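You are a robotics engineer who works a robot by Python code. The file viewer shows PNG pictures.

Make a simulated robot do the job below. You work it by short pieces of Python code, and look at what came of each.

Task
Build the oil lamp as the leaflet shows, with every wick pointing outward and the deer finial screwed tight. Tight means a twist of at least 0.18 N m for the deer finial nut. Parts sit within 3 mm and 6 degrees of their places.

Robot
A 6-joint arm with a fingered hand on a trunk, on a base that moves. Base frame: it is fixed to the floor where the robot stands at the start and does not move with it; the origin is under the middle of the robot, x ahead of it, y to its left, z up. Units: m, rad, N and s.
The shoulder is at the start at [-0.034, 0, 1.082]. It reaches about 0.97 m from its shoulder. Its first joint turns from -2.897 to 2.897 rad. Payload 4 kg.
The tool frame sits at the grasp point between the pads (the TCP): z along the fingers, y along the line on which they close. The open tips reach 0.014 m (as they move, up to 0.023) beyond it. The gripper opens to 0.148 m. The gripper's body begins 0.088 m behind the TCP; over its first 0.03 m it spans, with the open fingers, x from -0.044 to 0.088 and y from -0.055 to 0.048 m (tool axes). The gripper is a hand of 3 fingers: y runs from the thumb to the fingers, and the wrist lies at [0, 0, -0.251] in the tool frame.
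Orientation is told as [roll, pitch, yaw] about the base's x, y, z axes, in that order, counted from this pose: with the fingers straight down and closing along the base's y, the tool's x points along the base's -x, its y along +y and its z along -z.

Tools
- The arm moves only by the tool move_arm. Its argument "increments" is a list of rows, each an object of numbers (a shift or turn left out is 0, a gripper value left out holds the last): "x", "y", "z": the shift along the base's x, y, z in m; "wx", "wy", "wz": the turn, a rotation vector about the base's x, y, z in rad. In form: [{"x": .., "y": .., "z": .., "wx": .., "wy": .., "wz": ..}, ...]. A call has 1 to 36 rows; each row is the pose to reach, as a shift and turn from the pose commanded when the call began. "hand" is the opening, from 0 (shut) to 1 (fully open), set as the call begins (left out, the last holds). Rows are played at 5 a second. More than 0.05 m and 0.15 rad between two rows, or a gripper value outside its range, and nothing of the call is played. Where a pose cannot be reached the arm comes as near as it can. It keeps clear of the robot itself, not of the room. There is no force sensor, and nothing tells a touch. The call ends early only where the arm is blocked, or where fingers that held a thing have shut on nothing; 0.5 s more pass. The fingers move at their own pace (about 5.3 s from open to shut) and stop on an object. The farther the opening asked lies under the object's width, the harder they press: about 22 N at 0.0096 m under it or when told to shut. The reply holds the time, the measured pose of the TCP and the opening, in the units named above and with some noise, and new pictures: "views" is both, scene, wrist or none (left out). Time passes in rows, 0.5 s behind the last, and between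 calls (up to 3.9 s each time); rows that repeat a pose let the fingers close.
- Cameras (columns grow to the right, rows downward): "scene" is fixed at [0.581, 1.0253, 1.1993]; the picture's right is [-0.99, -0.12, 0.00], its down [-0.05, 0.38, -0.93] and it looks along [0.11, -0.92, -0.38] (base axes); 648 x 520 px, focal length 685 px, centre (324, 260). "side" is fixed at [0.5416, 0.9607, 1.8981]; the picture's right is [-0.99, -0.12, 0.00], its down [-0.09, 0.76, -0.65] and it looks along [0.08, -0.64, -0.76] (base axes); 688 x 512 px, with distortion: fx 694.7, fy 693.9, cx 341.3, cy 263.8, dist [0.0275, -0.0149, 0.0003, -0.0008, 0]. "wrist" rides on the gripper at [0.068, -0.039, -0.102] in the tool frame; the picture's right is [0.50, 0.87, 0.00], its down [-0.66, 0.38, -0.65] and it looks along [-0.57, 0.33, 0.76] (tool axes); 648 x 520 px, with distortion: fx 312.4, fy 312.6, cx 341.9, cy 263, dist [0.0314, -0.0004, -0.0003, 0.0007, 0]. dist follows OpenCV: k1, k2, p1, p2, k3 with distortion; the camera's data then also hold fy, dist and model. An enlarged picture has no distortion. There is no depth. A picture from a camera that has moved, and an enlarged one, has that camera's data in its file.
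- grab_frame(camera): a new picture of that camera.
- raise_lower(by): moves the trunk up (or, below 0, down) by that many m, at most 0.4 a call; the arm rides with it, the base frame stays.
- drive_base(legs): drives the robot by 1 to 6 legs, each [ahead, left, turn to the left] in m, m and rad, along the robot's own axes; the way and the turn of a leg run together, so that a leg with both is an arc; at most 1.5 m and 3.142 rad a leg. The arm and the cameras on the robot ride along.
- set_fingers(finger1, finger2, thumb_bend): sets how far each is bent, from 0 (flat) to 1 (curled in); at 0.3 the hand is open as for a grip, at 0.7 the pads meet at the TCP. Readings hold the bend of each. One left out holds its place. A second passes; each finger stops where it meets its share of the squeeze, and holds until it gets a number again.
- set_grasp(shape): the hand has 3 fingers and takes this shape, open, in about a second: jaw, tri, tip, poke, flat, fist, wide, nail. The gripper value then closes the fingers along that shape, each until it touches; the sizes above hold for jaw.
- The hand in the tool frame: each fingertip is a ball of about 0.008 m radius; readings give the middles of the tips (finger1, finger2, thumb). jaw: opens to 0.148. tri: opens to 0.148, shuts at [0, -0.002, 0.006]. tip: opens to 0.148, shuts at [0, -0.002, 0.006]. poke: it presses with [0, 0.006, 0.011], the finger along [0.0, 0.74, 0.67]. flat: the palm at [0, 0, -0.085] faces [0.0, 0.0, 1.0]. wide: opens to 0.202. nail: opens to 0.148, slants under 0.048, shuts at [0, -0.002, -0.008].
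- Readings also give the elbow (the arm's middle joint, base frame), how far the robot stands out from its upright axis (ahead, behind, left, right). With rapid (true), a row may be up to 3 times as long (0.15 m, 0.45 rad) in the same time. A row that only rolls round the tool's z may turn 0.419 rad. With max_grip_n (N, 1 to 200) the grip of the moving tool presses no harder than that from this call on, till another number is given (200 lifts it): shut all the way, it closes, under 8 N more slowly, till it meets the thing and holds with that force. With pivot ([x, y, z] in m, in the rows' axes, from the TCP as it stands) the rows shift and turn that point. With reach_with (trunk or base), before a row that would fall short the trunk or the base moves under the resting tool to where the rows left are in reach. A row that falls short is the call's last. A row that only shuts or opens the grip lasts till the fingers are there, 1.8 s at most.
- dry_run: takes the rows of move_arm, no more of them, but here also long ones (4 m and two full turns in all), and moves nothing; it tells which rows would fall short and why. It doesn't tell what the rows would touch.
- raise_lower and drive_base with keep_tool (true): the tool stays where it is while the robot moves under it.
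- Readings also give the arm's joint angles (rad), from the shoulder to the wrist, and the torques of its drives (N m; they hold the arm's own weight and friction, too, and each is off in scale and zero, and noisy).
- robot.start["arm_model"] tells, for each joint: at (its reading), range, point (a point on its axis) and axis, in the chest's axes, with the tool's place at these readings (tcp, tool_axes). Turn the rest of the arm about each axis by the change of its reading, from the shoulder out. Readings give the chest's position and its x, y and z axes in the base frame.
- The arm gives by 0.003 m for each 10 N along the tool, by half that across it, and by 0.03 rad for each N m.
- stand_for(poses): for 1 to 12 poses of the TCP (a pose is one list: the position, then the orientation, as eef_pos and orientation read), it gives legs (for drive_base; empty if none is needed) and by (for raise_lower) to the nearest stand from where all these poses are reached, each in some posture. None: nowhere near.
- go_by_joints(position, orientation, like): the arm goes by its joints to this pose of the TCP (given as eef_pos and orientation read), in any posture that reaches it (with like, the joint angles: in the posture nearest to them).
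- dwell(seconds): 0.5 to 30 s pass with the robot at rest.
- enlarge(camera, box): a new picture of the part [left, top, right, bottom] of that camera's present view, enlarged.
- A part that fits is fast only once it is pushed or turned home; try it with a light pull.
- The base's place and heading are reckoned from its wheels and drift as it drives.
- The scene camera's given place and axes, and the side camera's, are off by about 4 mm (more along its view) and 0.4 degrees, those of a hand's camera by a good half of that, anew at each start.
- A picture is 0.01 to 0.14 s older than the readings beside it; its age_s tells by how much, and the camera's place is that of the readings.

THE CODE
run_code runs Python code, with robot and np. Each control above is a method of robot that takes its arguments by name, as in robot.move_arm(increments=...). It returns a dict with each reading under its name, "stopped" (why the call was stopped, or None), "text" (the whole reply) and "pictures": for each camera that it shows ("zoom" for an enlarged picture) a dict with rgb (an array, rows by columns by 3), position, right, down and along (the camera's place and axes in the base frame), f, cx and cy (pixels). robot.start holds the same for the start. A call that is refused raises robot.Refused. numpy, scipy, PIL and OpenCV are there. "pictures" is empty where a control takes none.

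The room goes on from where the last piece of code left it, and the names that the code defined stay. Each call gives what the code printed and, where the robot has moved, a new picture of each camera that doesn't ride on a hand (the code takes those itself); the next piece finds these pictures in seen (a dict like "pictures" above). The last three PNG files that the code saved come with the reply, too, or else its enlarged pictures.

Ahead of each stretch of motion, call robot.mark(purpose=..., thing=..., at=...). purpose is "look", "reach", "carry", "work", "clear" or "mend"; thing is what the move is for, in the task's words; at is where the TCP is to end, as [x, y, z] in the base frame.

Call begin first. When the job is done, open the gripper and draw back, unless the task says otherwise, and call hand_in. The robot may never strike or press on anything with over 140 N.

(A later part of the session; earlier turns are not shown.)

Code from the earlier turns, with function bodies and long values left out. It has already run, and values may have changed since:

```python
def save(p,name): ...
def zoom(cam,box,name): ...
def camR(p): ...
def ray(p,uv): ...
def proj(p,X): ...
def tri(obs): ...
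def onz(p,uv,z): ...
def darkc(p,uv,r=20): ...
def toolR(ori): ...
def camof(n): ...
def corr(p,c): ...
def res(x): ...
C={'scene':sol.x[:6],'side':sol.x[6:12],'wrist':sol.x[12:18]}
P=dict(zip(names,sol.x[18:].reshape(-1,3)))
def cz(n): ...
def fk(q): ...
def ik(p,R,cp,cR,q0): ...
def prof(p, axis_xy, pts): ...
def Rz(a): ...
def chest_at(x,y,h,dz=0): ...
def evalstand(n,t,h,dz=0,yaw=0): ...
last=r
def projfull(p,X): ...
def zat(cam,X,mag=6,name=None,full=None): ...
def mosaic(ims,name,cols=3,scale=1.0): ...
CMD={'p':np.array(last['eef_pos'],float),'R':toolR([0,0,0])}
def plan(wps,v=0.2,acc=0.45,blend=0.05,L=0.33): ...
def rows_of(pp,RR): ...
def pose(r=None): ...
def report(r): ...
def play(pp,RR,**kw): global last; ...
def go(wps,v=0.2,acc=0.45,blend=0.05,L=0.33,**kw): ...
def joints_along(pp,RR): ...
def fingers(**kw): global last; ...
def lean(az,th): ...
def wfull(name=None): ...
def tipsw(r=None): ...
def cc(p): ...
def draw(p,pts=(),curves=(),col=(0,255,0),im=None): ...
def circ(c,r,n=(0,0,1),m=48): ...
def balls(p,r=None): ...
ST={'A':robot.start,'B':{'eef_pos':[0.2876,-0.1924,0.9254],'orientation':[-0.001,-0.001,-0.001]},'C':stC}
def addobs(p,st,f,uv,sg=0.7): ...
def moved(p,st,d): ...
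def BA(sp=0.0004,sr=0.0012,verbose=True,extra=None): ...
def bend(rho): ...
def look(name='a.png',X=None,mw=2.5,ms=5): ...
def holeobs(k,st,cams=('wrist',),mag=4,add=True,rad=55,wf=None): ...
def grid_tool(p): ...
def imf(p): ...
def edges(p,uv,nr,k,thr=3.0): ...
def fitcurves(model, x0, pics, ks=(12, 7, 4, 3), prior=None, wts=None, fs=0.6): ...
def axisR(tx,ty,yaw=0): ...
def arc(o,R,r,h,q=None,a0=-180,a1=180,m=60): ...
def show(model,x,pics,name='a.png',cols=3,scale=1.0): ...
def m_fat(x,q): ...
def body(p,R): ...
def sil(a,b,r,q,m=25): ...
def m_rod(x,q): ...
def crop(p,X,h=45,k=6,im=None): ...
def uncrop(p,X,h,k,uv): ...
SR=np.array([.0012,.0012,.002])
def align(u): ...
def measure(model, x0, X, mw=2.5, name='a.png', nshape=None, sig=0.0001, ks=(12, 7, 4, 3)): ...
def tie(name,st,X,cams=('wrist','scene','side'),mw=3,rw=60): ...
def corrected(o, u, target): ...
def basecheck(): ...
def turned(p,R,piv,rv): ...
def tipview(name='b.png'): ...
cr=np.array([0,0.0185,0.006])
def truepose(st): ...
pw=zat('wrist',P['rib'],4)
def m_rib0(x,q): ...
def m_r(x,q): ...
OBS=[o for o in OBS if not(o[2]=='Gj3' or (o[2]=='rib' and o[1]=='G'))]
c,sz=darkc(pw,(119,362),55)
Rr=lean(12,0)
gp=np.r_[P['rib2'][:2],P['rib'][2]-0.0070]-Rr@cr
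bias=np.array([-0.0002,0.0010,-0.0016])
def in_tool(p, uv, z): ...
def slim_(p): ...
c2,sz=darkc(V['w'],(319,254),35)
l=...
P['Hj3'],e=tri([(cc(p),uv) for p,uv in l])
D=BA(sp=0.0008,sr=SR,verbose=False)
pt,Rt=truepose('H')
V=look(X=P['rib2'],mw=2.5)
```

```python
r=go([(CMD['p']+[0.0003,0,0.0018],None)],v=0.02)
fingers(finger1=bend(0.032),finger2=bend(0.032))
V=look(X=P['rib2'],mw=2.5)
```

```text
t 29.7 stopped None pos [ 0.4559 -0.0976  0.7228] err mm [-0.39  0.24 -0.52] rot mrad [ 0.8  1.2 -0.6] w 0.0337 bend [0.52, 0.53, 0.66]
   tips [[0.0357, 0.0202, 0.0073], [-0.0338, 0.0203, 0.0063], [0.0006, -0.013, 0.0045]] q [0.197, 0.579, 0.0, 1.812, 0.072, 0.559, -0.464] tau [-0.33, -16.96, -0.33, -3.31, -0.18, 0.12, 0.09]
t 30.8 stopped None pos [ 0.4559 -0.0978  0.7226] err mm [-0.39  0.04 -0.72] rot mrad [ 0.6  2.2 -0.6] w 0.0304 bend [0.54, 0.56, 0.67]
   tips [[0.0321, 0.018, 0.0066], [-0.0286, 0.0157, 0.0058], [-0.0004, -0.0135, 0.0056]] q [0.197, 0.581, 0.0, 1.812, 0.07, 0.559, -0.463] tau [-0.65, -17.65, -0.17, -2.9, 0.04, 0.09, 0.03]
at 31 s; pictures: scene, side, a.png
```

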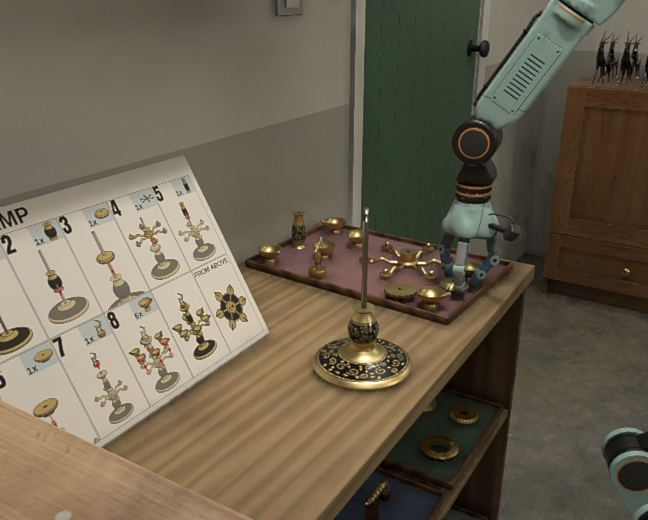

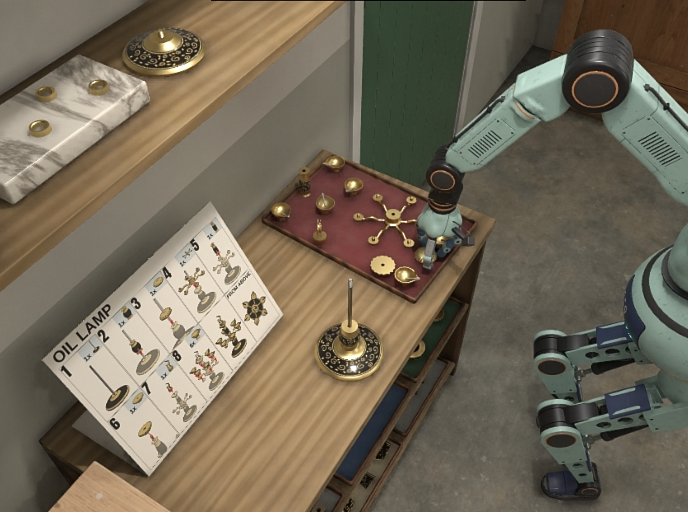

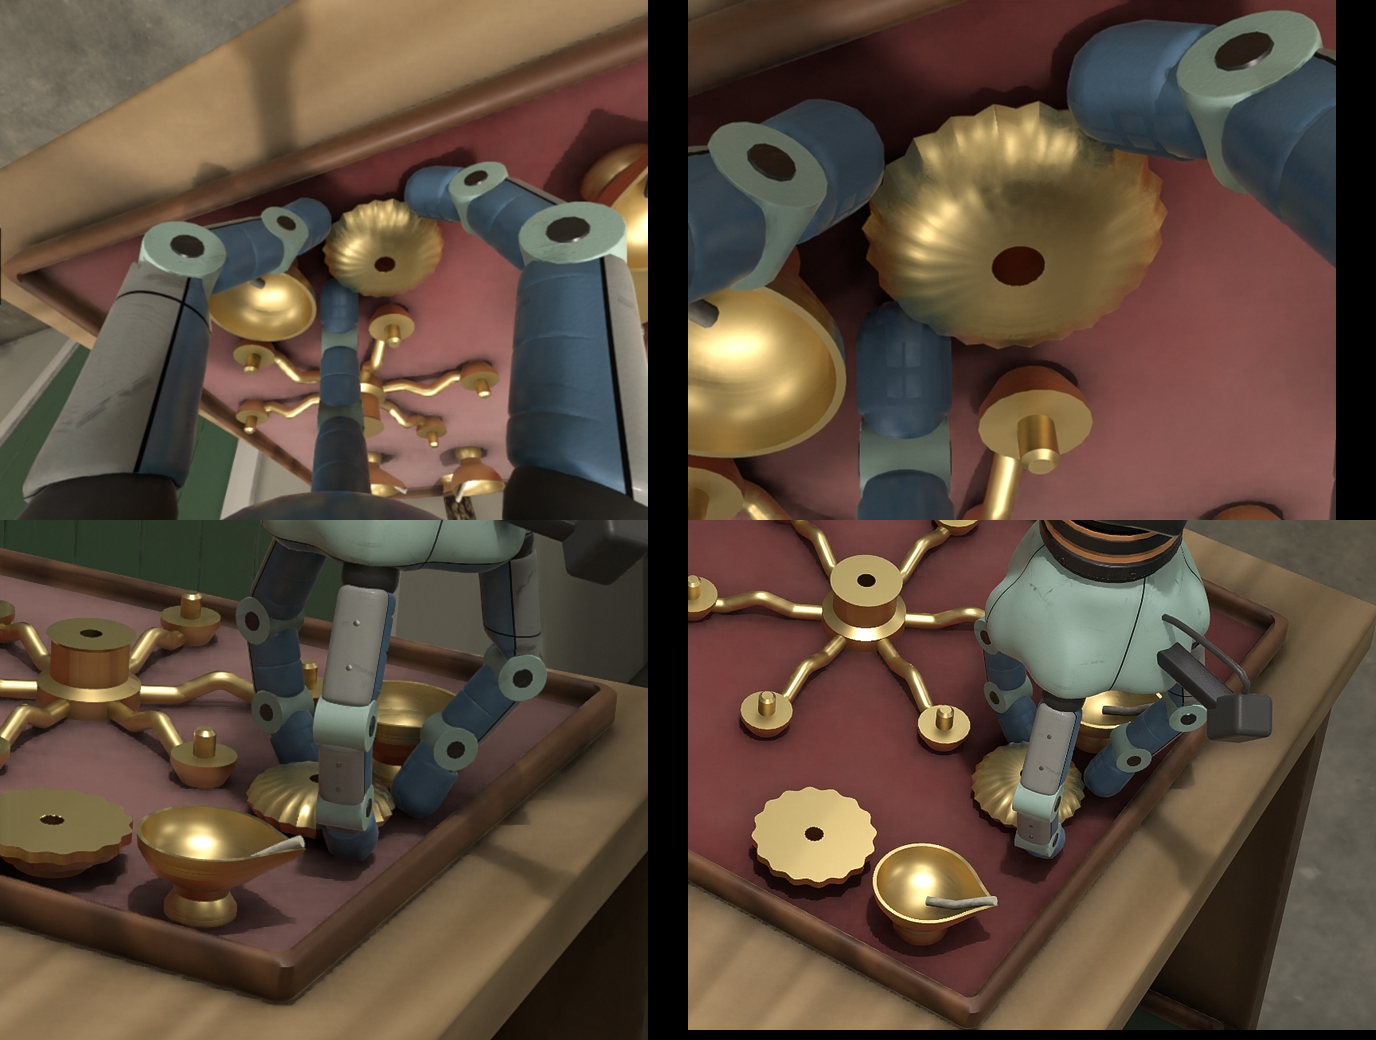

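```python
robot.mark(purpose='carry',thing='the ribbed disc (leaflet step 3)',at=list(map(float,np.r_[P['rodtop'][:2]-[0.019,0.005],0.798])))
r=go([(CMD['p']+[0,0.001,0.010],None)],v=0.03)
def m_rib(x,q):
    o=x[:3];R=axisR(*x[3:5],x[5]);cu=[arc(o,R,x[6],0,m=40)]
    rt,rv,h=x[7:10];n=24
    for i in range(2*n):
        a0,a1=np.pi*i/n,np.pi*(i+1)/n;r0,r1=(rt,rv) if i%2==0 else (rv,rt)
        A=np.array([r0*np.cos(a0),r0*np.sin(a0),h]);B=np.array([r1*np.cos(a1),r1*np.sin(a1),h])
        cu.append(o+np.linspace(A,B,7)[2:5]@R.T)
    return cu
V=look(X=P['rib2']+[0,0,0.01],mw=2.5)
```

```text
t 31.9 stopped None pos [ 0.4557 -0.0961  0.7322] err mm [-0.59  0.74 -1.12] rot mrad [ 0.6  2.2 -0.6] w 0.0265 bend [0.57, 0.55, 0.67]
   tips [[0.0278, 0.0171, 0.0053], [-0.0313, 0.0171, 0.0071], [-0.0004, -0.0135, 0.0056]] q [0.192, 0.56, 0.0, 1.815, 0.066, 0.576, -0.456] tau [-0.78, -16.93, -0.12, -3.55, 0.03, 0.12, 0.0]
at 32 s; pictures: scene, side, a.png
```

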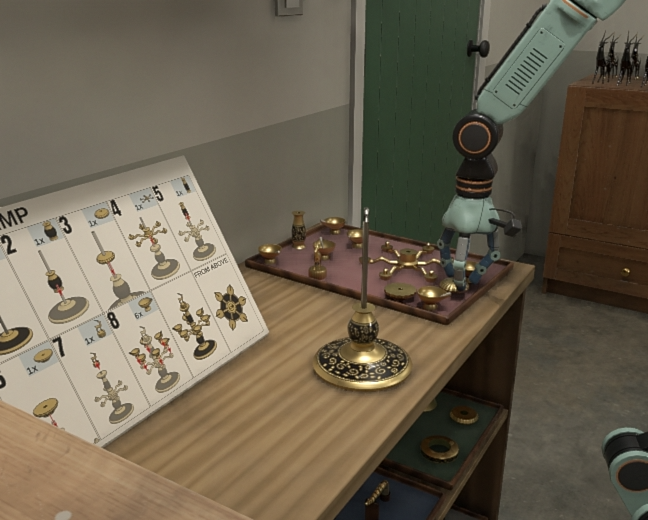

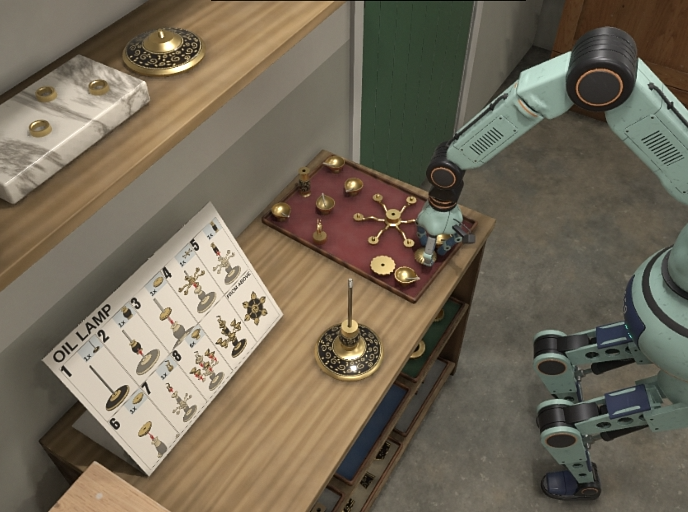

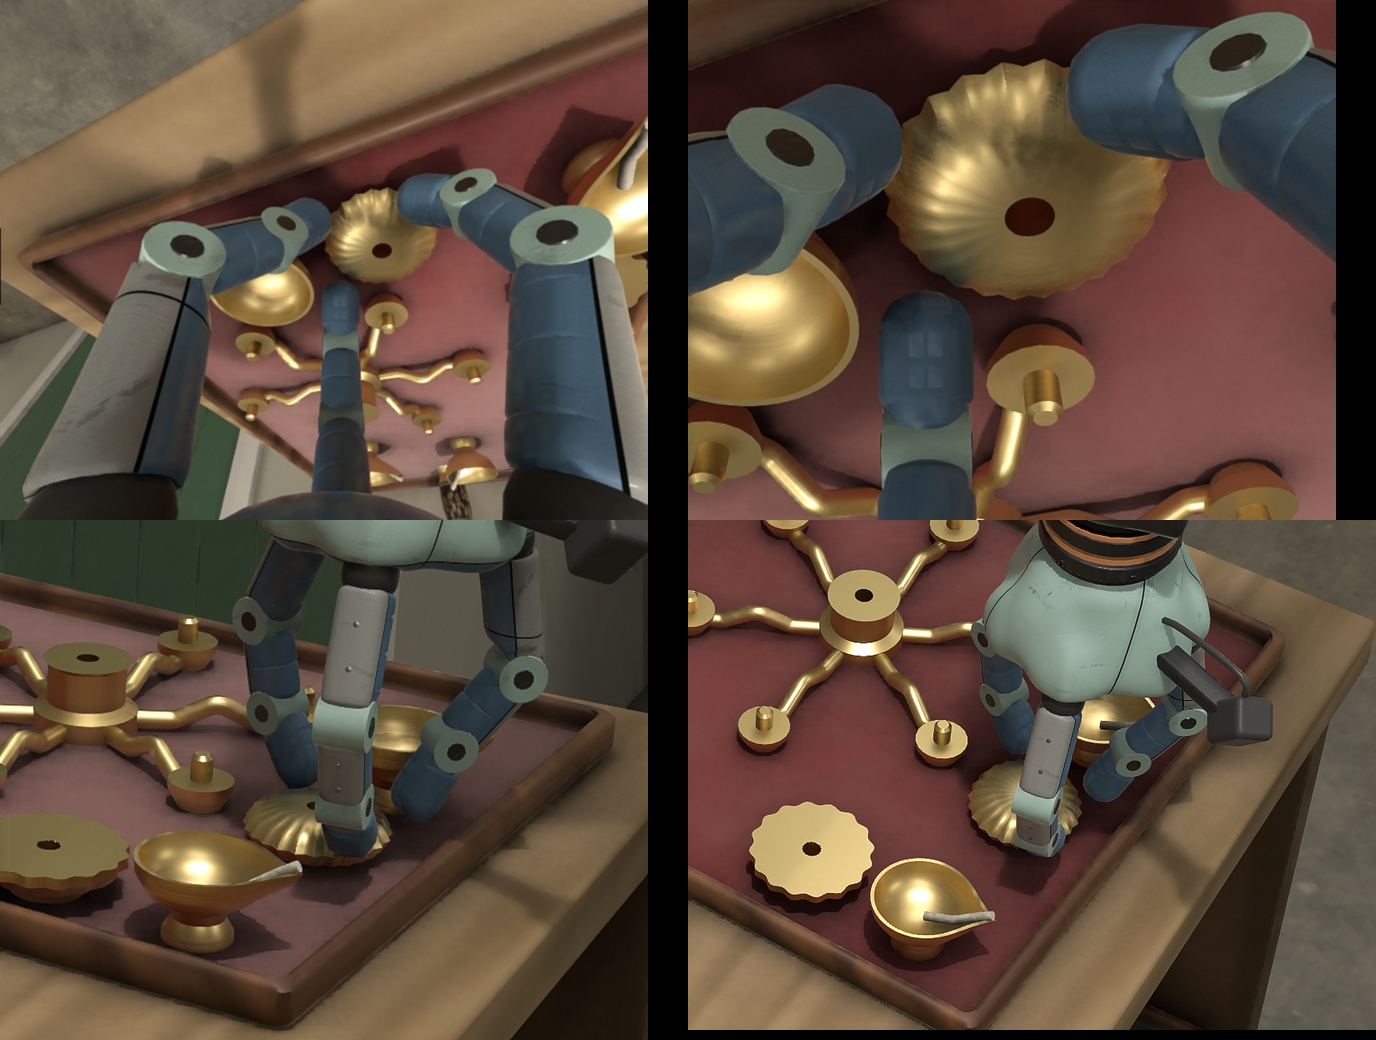

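```python
ST['I']=last
c3,sz=darkc(V['w'],(341,216),35);P['rib3']=P['rib2'].copy()
addobs(V['w'],'I','p3',(358.5,413),1.0)
D=BA(sp=0.0008,sr=SR,verbose=False);P['rib3']=onz(moved(cc(V['w']),'I',D['I']),c3,P['rib2'][2]);print(P['rib3']-P['rib2'],D['I'])
cr=np.array([0,0.013,0.006]);gp=np.r_[(P['rib3']-Rr@cr)[:2],0.7218]
robot.mark(purpose='mend',thing='the ribbed disc (leaflet step 3)',at=list(map(float,gp)))
fingers(finger1=bend(0.0425),finger2=bend(0.0425),thumb_bend=bend(0.0245))
g=gp-[-0.0004,0.0002,-0.0008]
r=go([(g+[0,0,0.008],None,0.04),(g,None,0.025)],blend=0.003,max_grip_n=11)
V=look(X=P['rib3'],mw=2.5)
c3,sz=darkc(V['w'],proj(cc(V['w']),P['rib3']),35);print(sz,in_tool(V['w'],c3,P['rib3'][2]))
```

```text
[0.0022 0.0012 0.    ] [-0.0001 -0.0014  0.0008 -0.0001 -0.0001 -0.0004]
t 32.9 stopped None pos [ 0.4558 -0.0961  0.7322] err mm [-0.49  0.74 -1.12] rot mrad [ 0.6  2.2 -0.6] w 0.043 bend [0.52, 0.51, 0.61]
   tips [[0.0358, 0.0215, 0.0061], [-0.0369, 0.0202, 0.0065], [-0.0002, -0.024, 0.006]] q [0.194, 0.56, 0.0, 1.813, 0.066, 0.576, -0.456] tau [-0.51, -17.35, -0.16, -3.72, -0.05, 0.09, 0.08]
t 33.9 stopped None pos [ 0.4646 -0.0929  0.7216] err mm [ 0.67  1.73 -1.  ] rot mrad [ 0.8  1.2 -0.6] w 0.0435 bend [0.51, 0.51, 0.61]
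   tips [[0.0371, 0.0206, 0.0061], [-0.0369, 0.0202, 0.0065], [-0.0002, -0.024, 0.006]] q [0.185, 0.593, 0.0, 1.784, 0.065, 0.574, -0.445] tau [-0.45, -16.64, -0.1, -2.93, 0.04, 0.1, 0.01]
(np.int64(55), np.int64(41)) [-0.0019  0.0111 -0.0007]
at 34 s; pictures: scene, side, a.png
```

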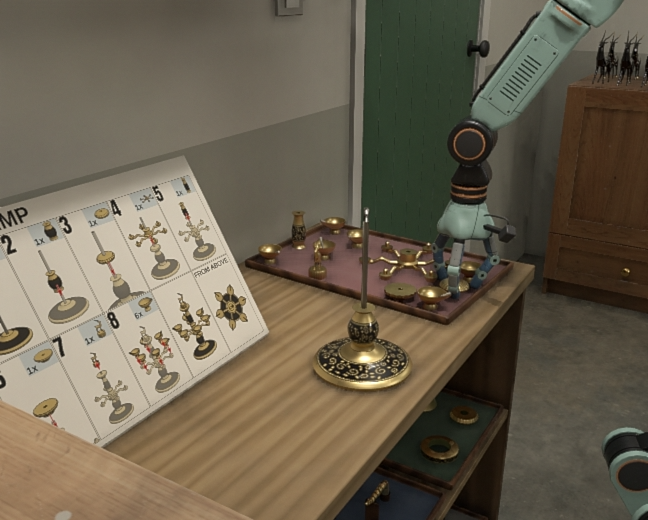

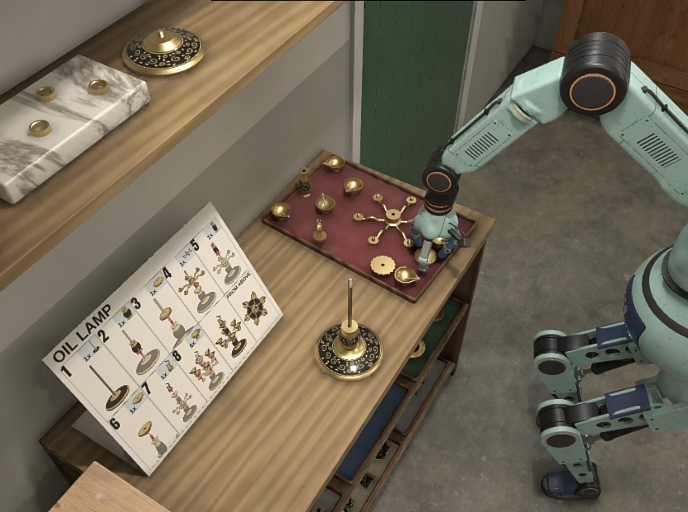

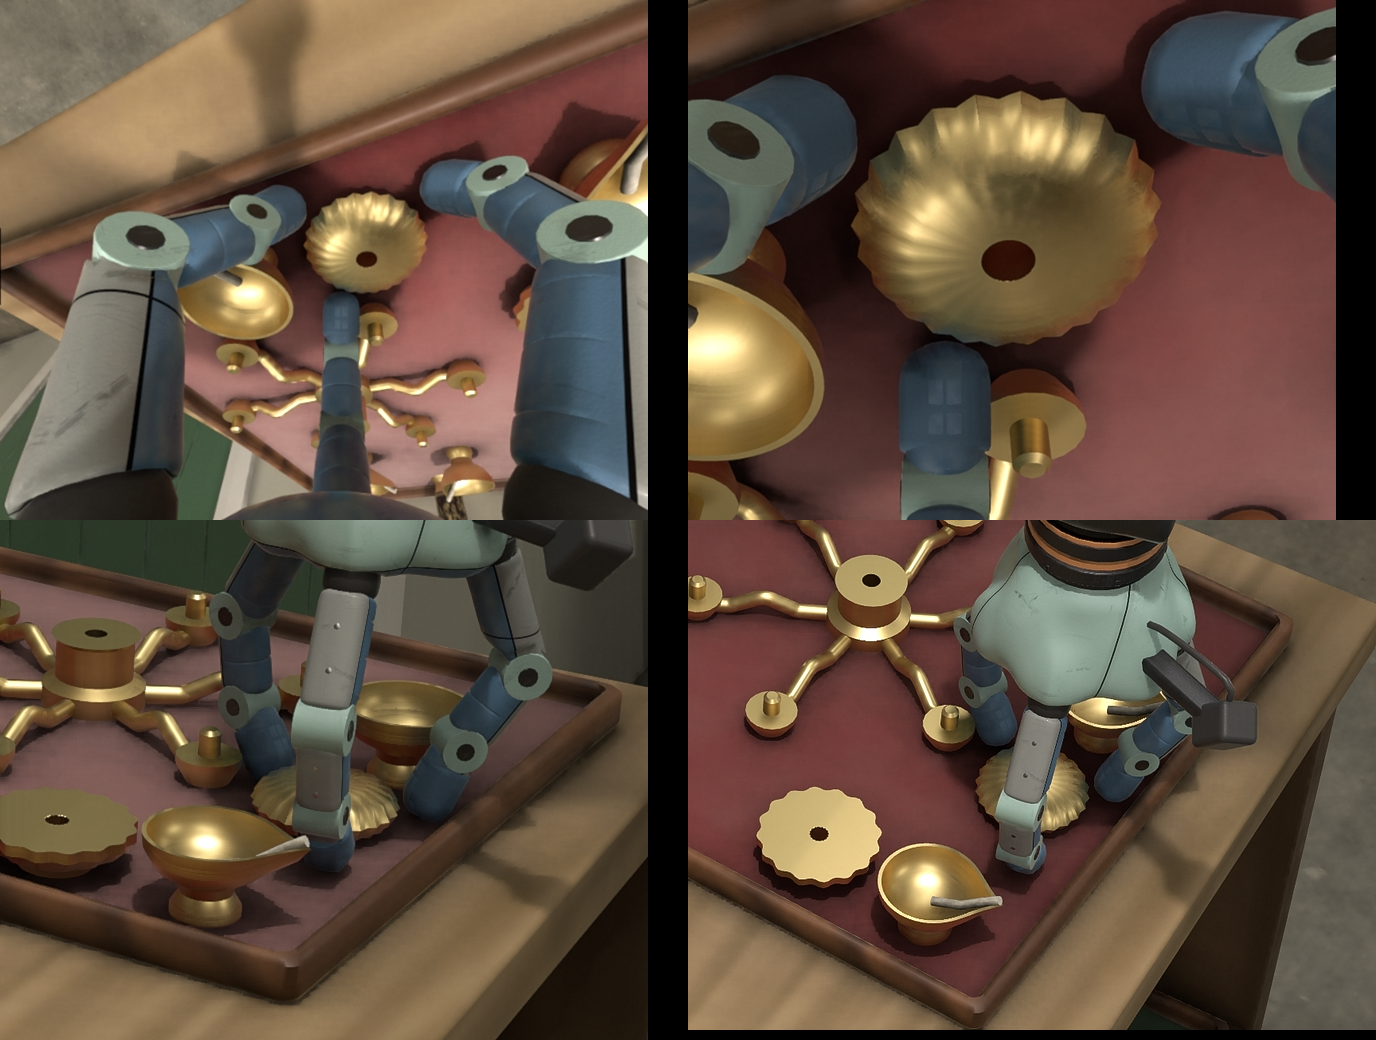

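```python
fingers(finger1=bend(0.026),finger2=bend(0.028),thumb_bend=bend(0.013))
V=look(X=P['rib3'],mw=2.5)
c3,sz=darkc(V['w'],proj(cc(V['w']),P['rib3']),35);print(sz,in_tool(V['w'],c3,P['rib3'][2]))
```

```text
t 34.8 stopped None pos [ 0.4643 -0.0929  0.724 ] err mm [0.37 1.73 1.4 ] rot mrad [ 0.6  2.2 -0.6] w 0.0398 bend [0.52, 0.53, 0.64]
   tips [[0.0346, 0.0201, 0.0071], [-0.0332, 0.0192, 0.0069], [0.0005, -0.0226, 0.0079]] q [0.185, 0.592, 0.0, 1.782, 0.065, 0.579, -0.445] tau [-0.42, -14.99, -0.2, -2.54, 0.13, 0.0, 0.0]
(np.int64(54), np.int64(41)) [-0.0008  0.0127  0.0017]
at 35 s; pictures: scene, side, a.png
```

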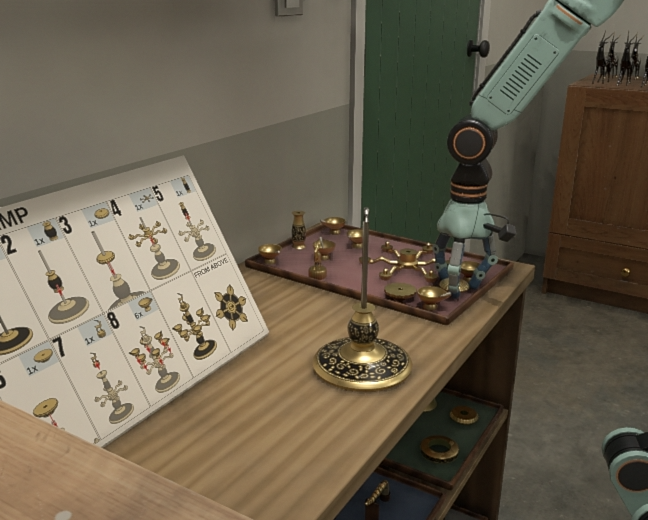

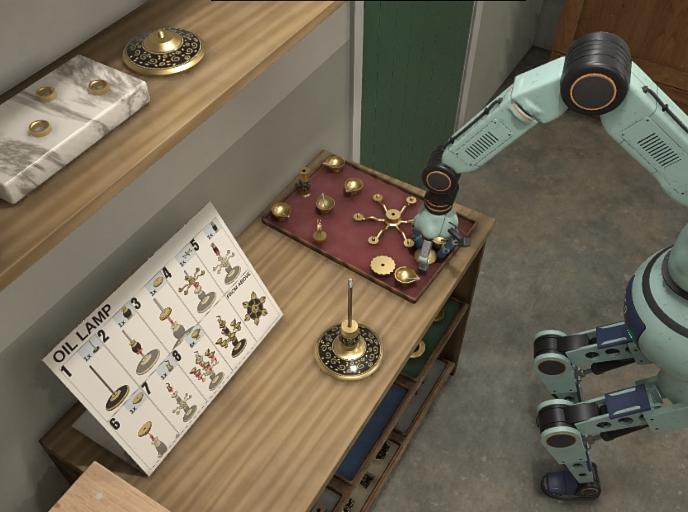

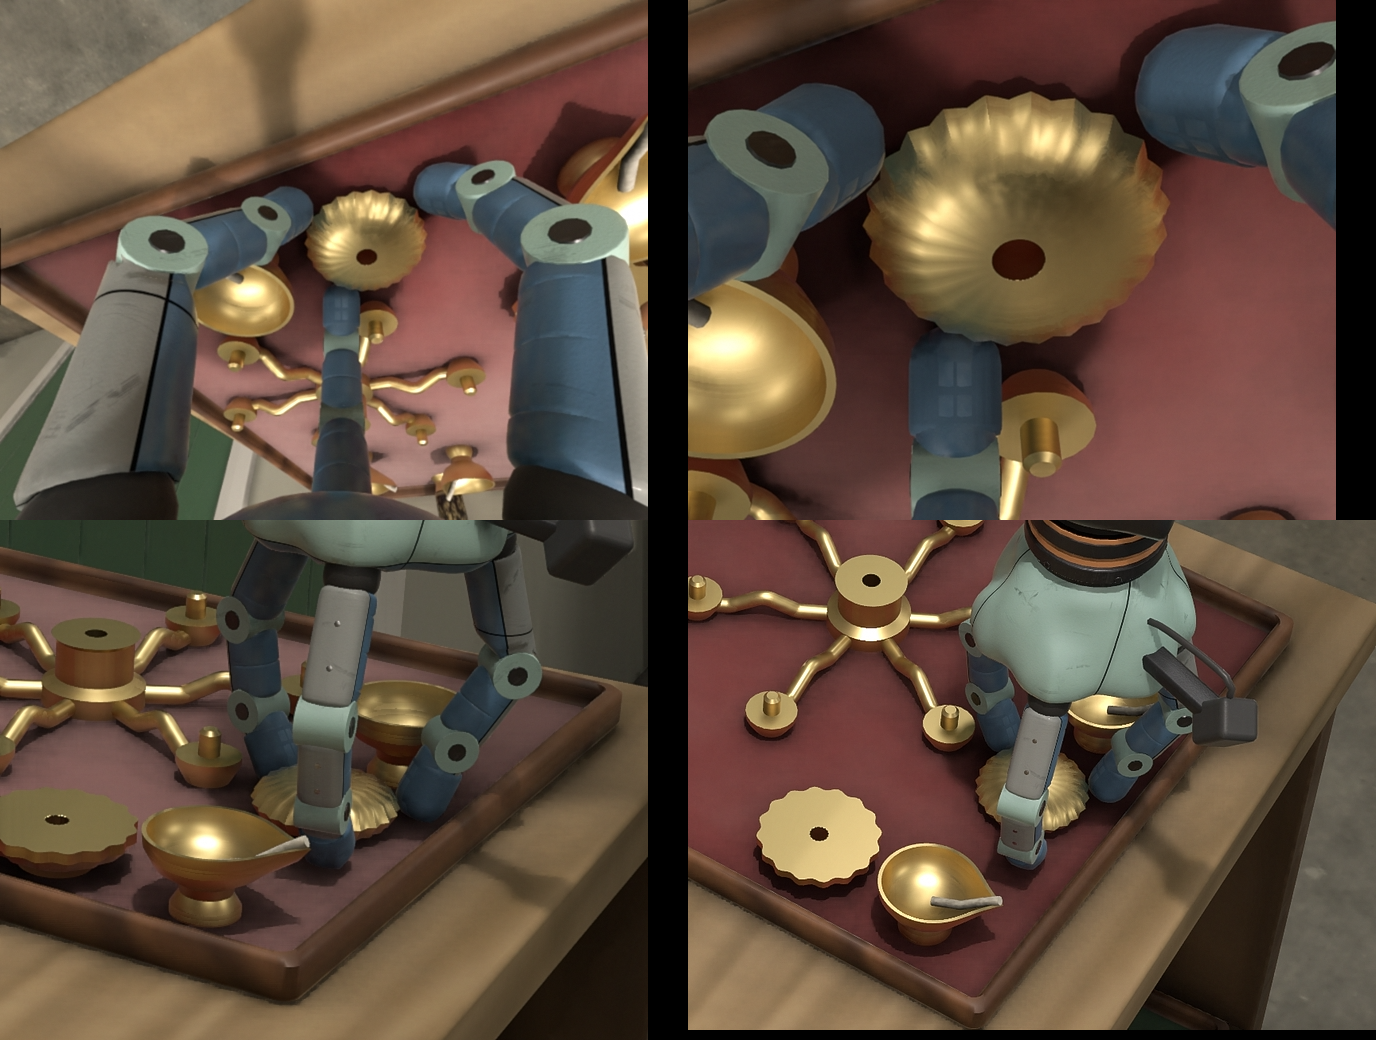

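```python
r=go([(CMD['p']+[-0.0005,-0.0008,0.0011],None)],v=0.02)
fingers(finger1=bend(0.026),finger2=bend(0.027),thumb_bend=bend(0.013))
V=look(X=P['rib3'],mw=2.5)
c3,sz=darkc(V['w'],proj(cc(V['w']),P['rib3']),35);print(sz,in_tool(V['w'],c3,P['rib3'][2]))
```

```text
t 35.5 stopped None pos [ 0.4646 -0.0942  0.7234] err mm [ 1.17  1.23 -0.3 ] rot mrad [0.8 1.2 1.4] w 0.0405 bend [0.52, 0.54, 0.64]
   tips [[0.0358, 0.0211, 0.0085], [-0.0324, 0.018, 0.0069], [0.0001, -0.0218, 0.0072]] q [0.188, 0.59, 0.0, 1.784, 0.068, 0.576, -0.452] tau [-0.6, -16.61, -0.13, -3.07, -0.12, -0.05, 0.09]
t 36.4 stopped None pos [ 0.4641 -0.0943  0.7232] err mm [ 0.67  1.13 -0.5 ] rot mrad [ 0.8  1.2 -0.6] w 0.029 bend [0.53, 0.56, 0.68]
   tips [[0.033, 0.0186, 0.0066], [-0.0281, 0.0163, 0.0055], [-0.0005, -0.0104, 0.0053]] q [0.187, 0.59, 0.0, 1.784, 0.066, 0.576, -0.449] tau [-0.62, -16.95, 0.03, -3.75, -0.09, -0.1, 0.08]
(np.int64(71), np.int64(71)) [-0.0002  0.0134  0.0009]
at 36 s; pictures: scene, side, a.png
```

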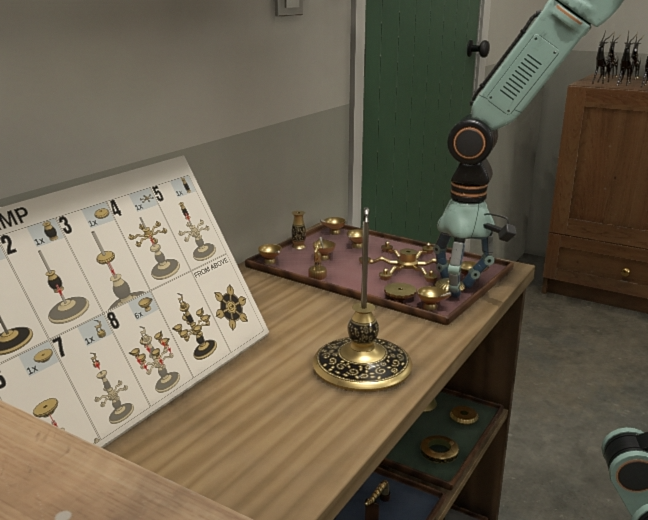

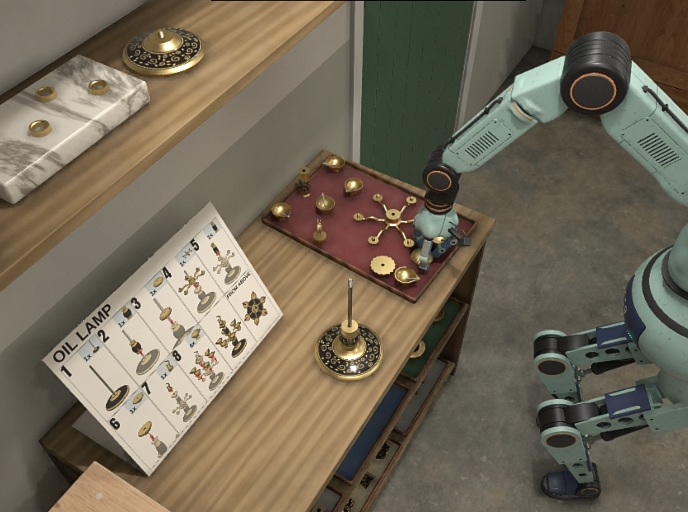

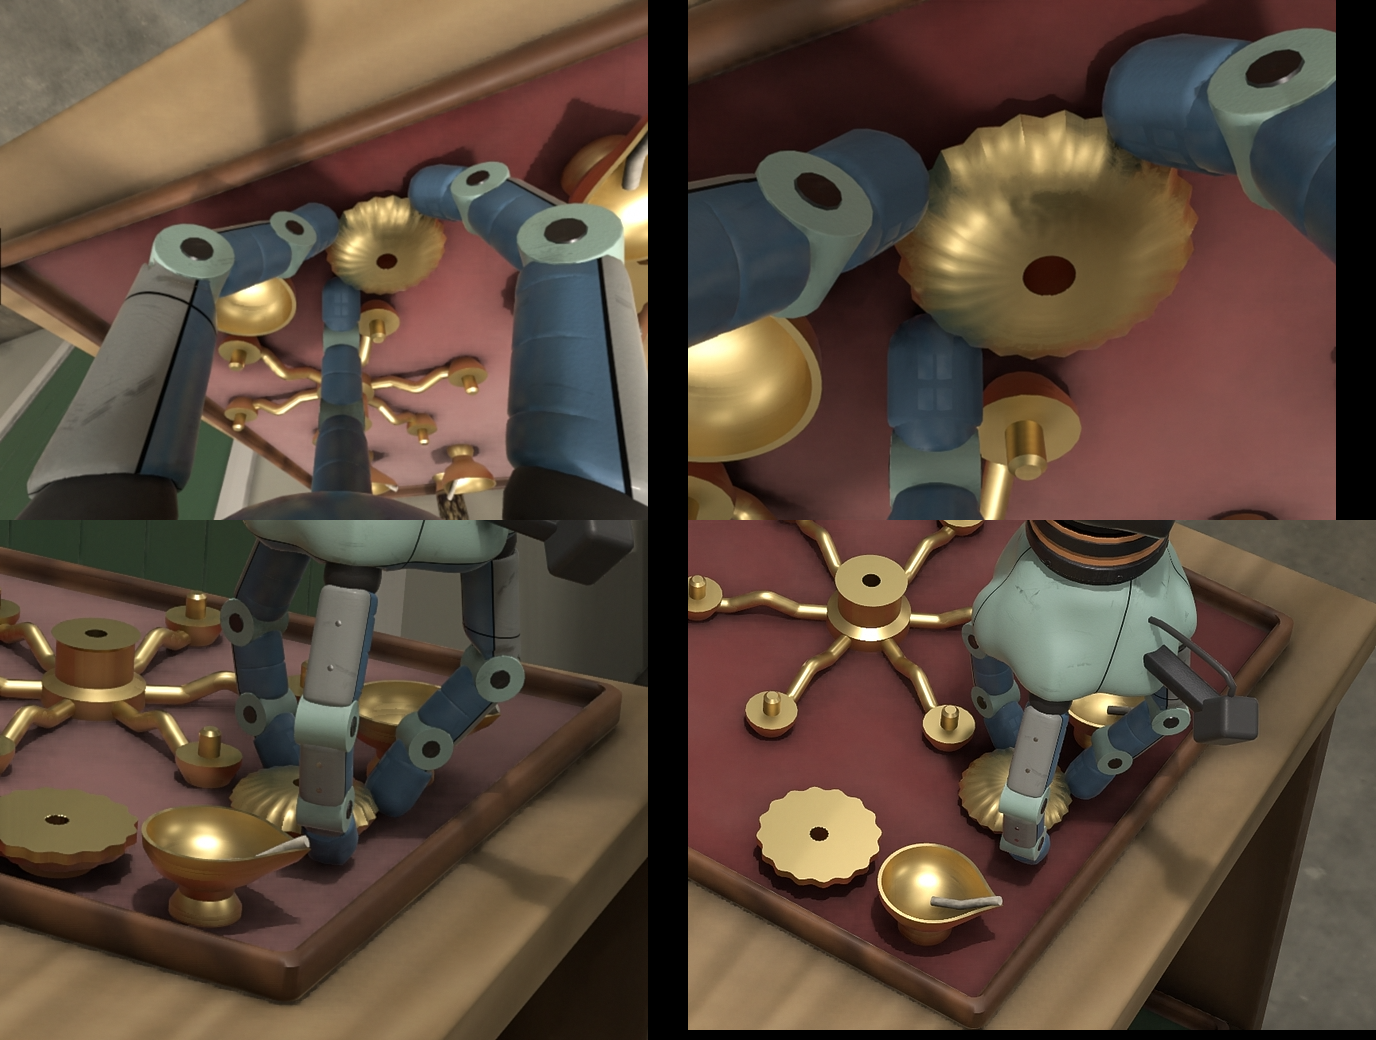

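```python
c3,sz=darkc(V['w'],(361,275),35);X=onz(cc(V['w']),c3,P['rib3'][2]);print(in_tool(V['w'],c3,P['rib3'][2]),X)
a=zat('scene',X,6);b=zat('side',X,6);wz=zat('wrist',X-[0,0,0.008],2.2)
def ov(p): return draw(p,[],balls(p)+[circ(X-[0,0,0.0079],0.0253)])
mosaic([crop(a,X-[0.01,0,0.005],160,2,ov(a)),crop(b,X-[0.01,0,0.005],160,2,ov(b)),ov(wz)],'a.png',2)
print(last['text'])
```

```text
[0.0003 0.0193 0.0009] [ 0.4829 -0.09    0.7223]
time_s: 36.4
eef_pos: [0.4641, -0.0943, 0.7232]
orientation: [-0.001, 0.001, -1.362]
gripper_width: 0.029
shape: fingers
bend: [0.53, 0.56, 0.68]
fingertips: [[0.033, 0.0186, 0.0066], [-0.0281, 0.0163, 0.0055], [-0.0005, -0.0104, 0.0053]]
joint angles: [0.187, 0.59, 0.0, 1.784, 0.066, 0.576, -0.449]
joint torques: [-0.62, -16.95, 0.03, -3.75, -0.09, -0.1, 0.08]
elbow: [0.2517, -0.0439, 1.2445]
trunk travel left (down, up): [-0.154, 0.163]
robot x, y, heading: [0.0029, 0.0029, 0.006]
stands out: [0.519, 0.315, 0.356, 0.26]
chest position: [-0.0686, 0.0004, 1.0109]
chest axes: [[0.9809, 0.0, -0.1944], [0.0, 1.0, 0.0], [0.1944, 0.0, 0.9809]]
at 36 s; pictures: a.png
```

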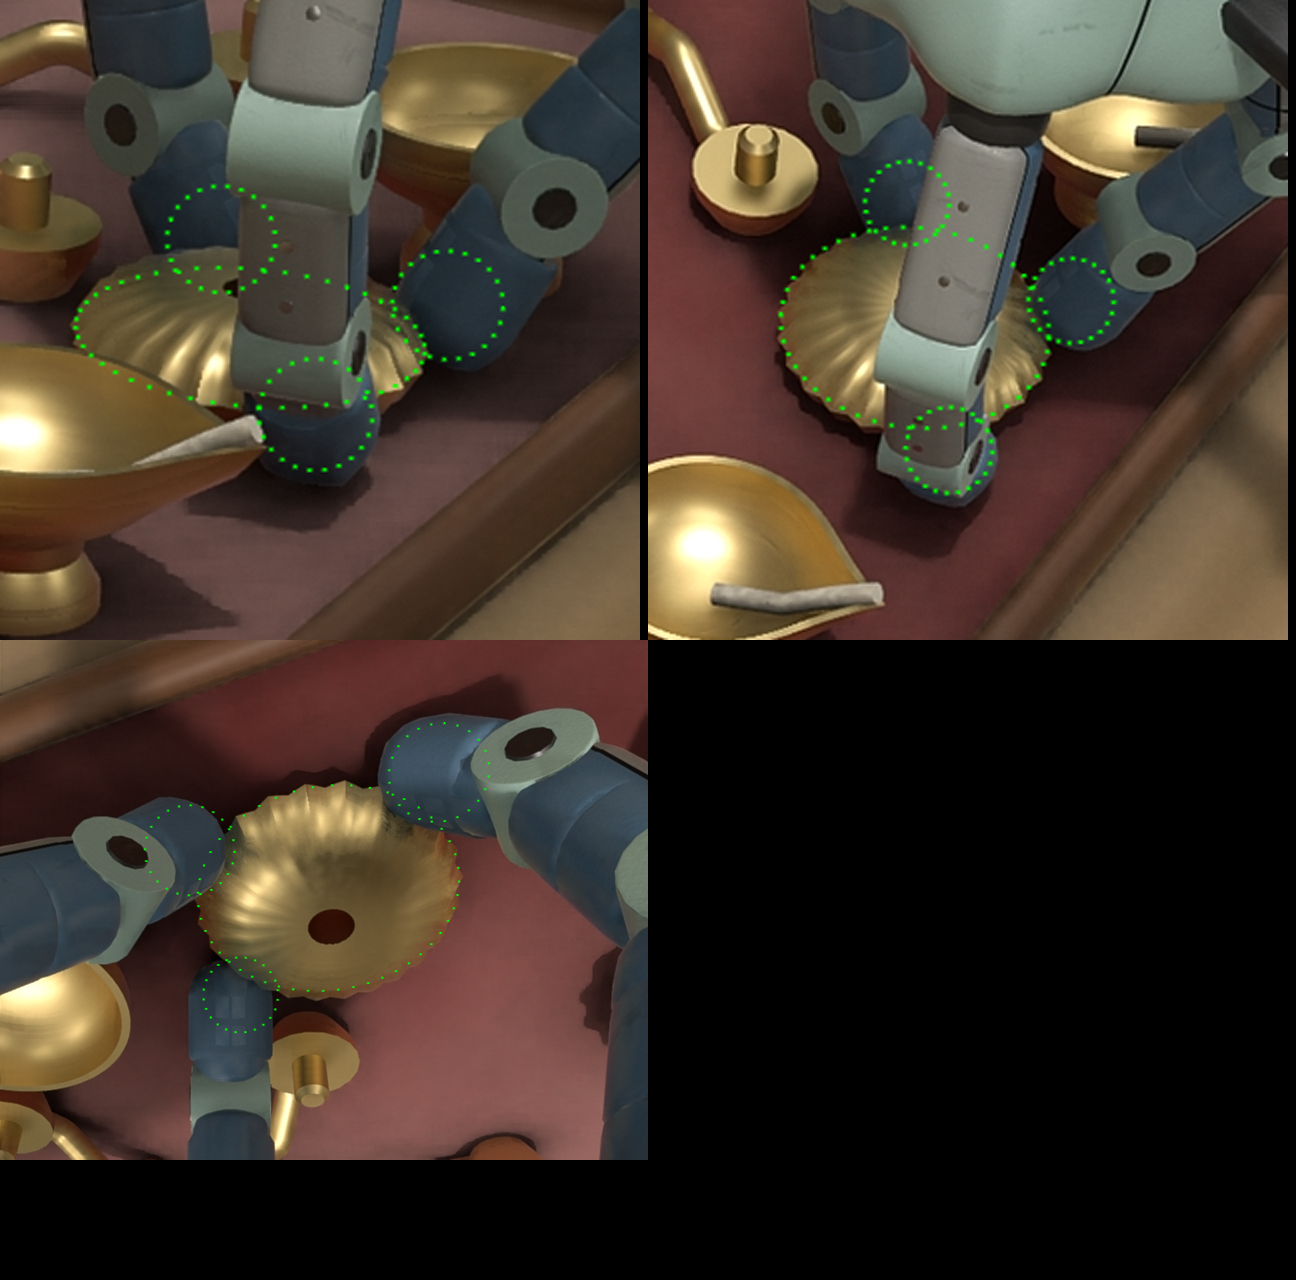

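```python
fingers(finger1=bend(0.024),finger2=bend(0.025))
V=look(X=X,mw=2.5)
```

```text
t 37.3 stopped None pos [ 0.4651 -0.0941  0.7238] err mm [1.67 1.33 0.1 ] rot mrad [-0.8 -1.2 -0.6] w 0.0315 bend [0.54, 0.57, 0.67]
   tips [[0.0331, 0.0181, 0.0081], [-0.0282, 0.0153, 0.0076], [-0.0002, -0.0143, 0.0074]] q [0.187, 0.59, 0.0, 1.784, 0.066, 0.574, -0.449] tau [-0.07, -15.87, -0.32, -2.48, -0.14, 0.33, 0.06]
at 37 s; pictures: scene, side, a.png
```

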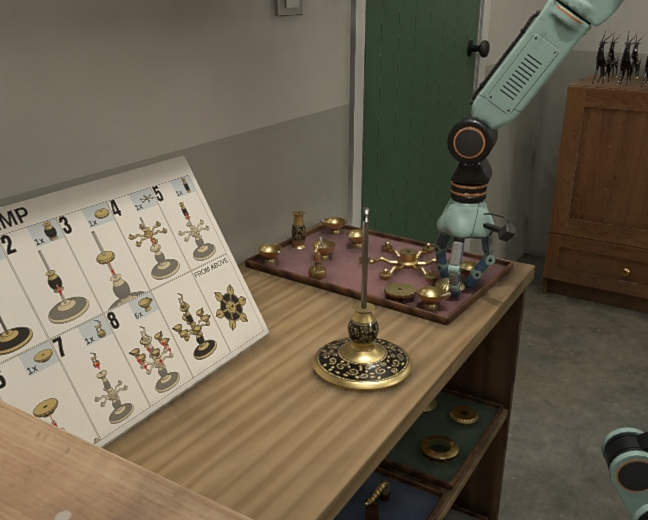

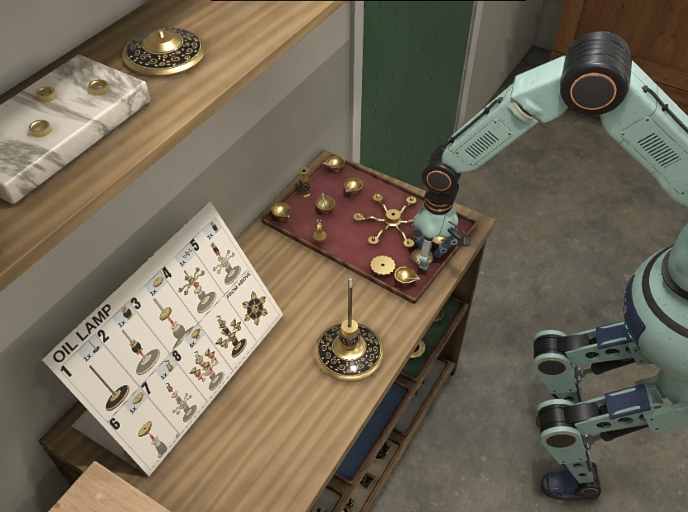

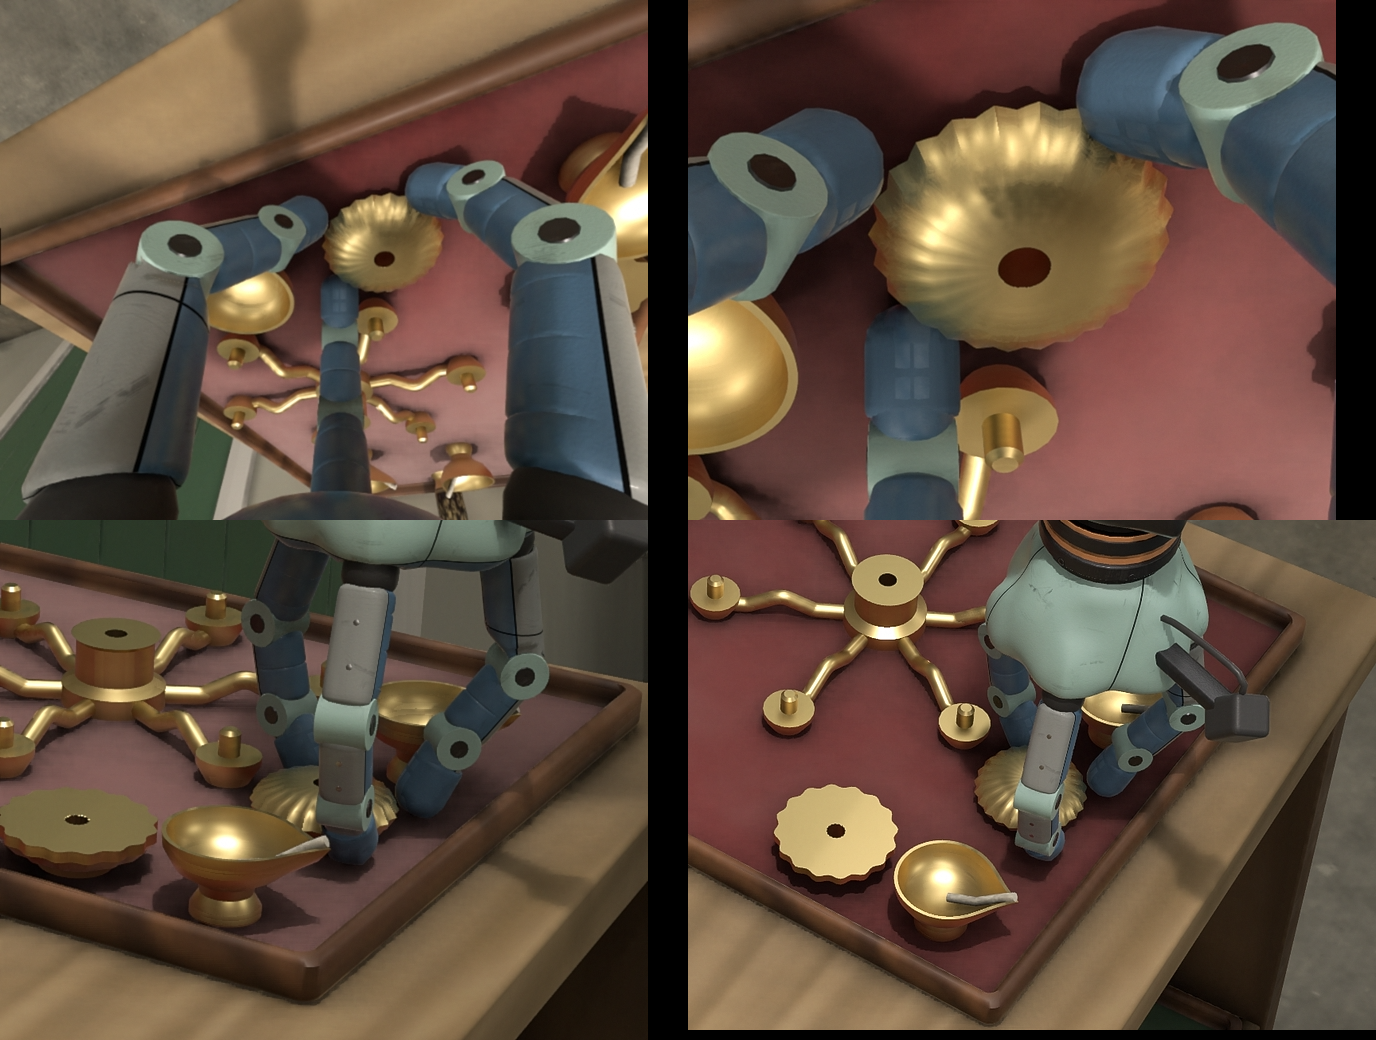

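```python
robot.mark(purpose='carry',thing='the ribbed disc (leaflet step 3)',at=list(map(float,np.r_[P['rodtop'][:2]-[0.019,0.005],0.798])))
r=go([(CMD['p']+[0,0,0.007],None)],v=0.02)
V=look(X=X+[0,0,0.006],mw=2.5)
```

```text
t 38.2 stopped None pos [ 0.4638 -0.0951  0.7299] err mm [ 0.37  0.33 -0.8 ] rot mrad [ 0.8  1.2 -0.6] w 0.0282 bend [0.55, 0.58, 0.67]
   tips [[0.0302, 0.017, 0.0076], [-0.0264, 0.0142, 0.0071], [0.0006, -0.0145, 0.0055]] q [0.188, 0.576, 0.0, 1.787, 0.065, 0.586, -0.447] tau [-0.36, -17.48, -0.09, -3.59, -0.1, 0.2, 0.0]
at 38 s; pictures: scene, side, a.png
```

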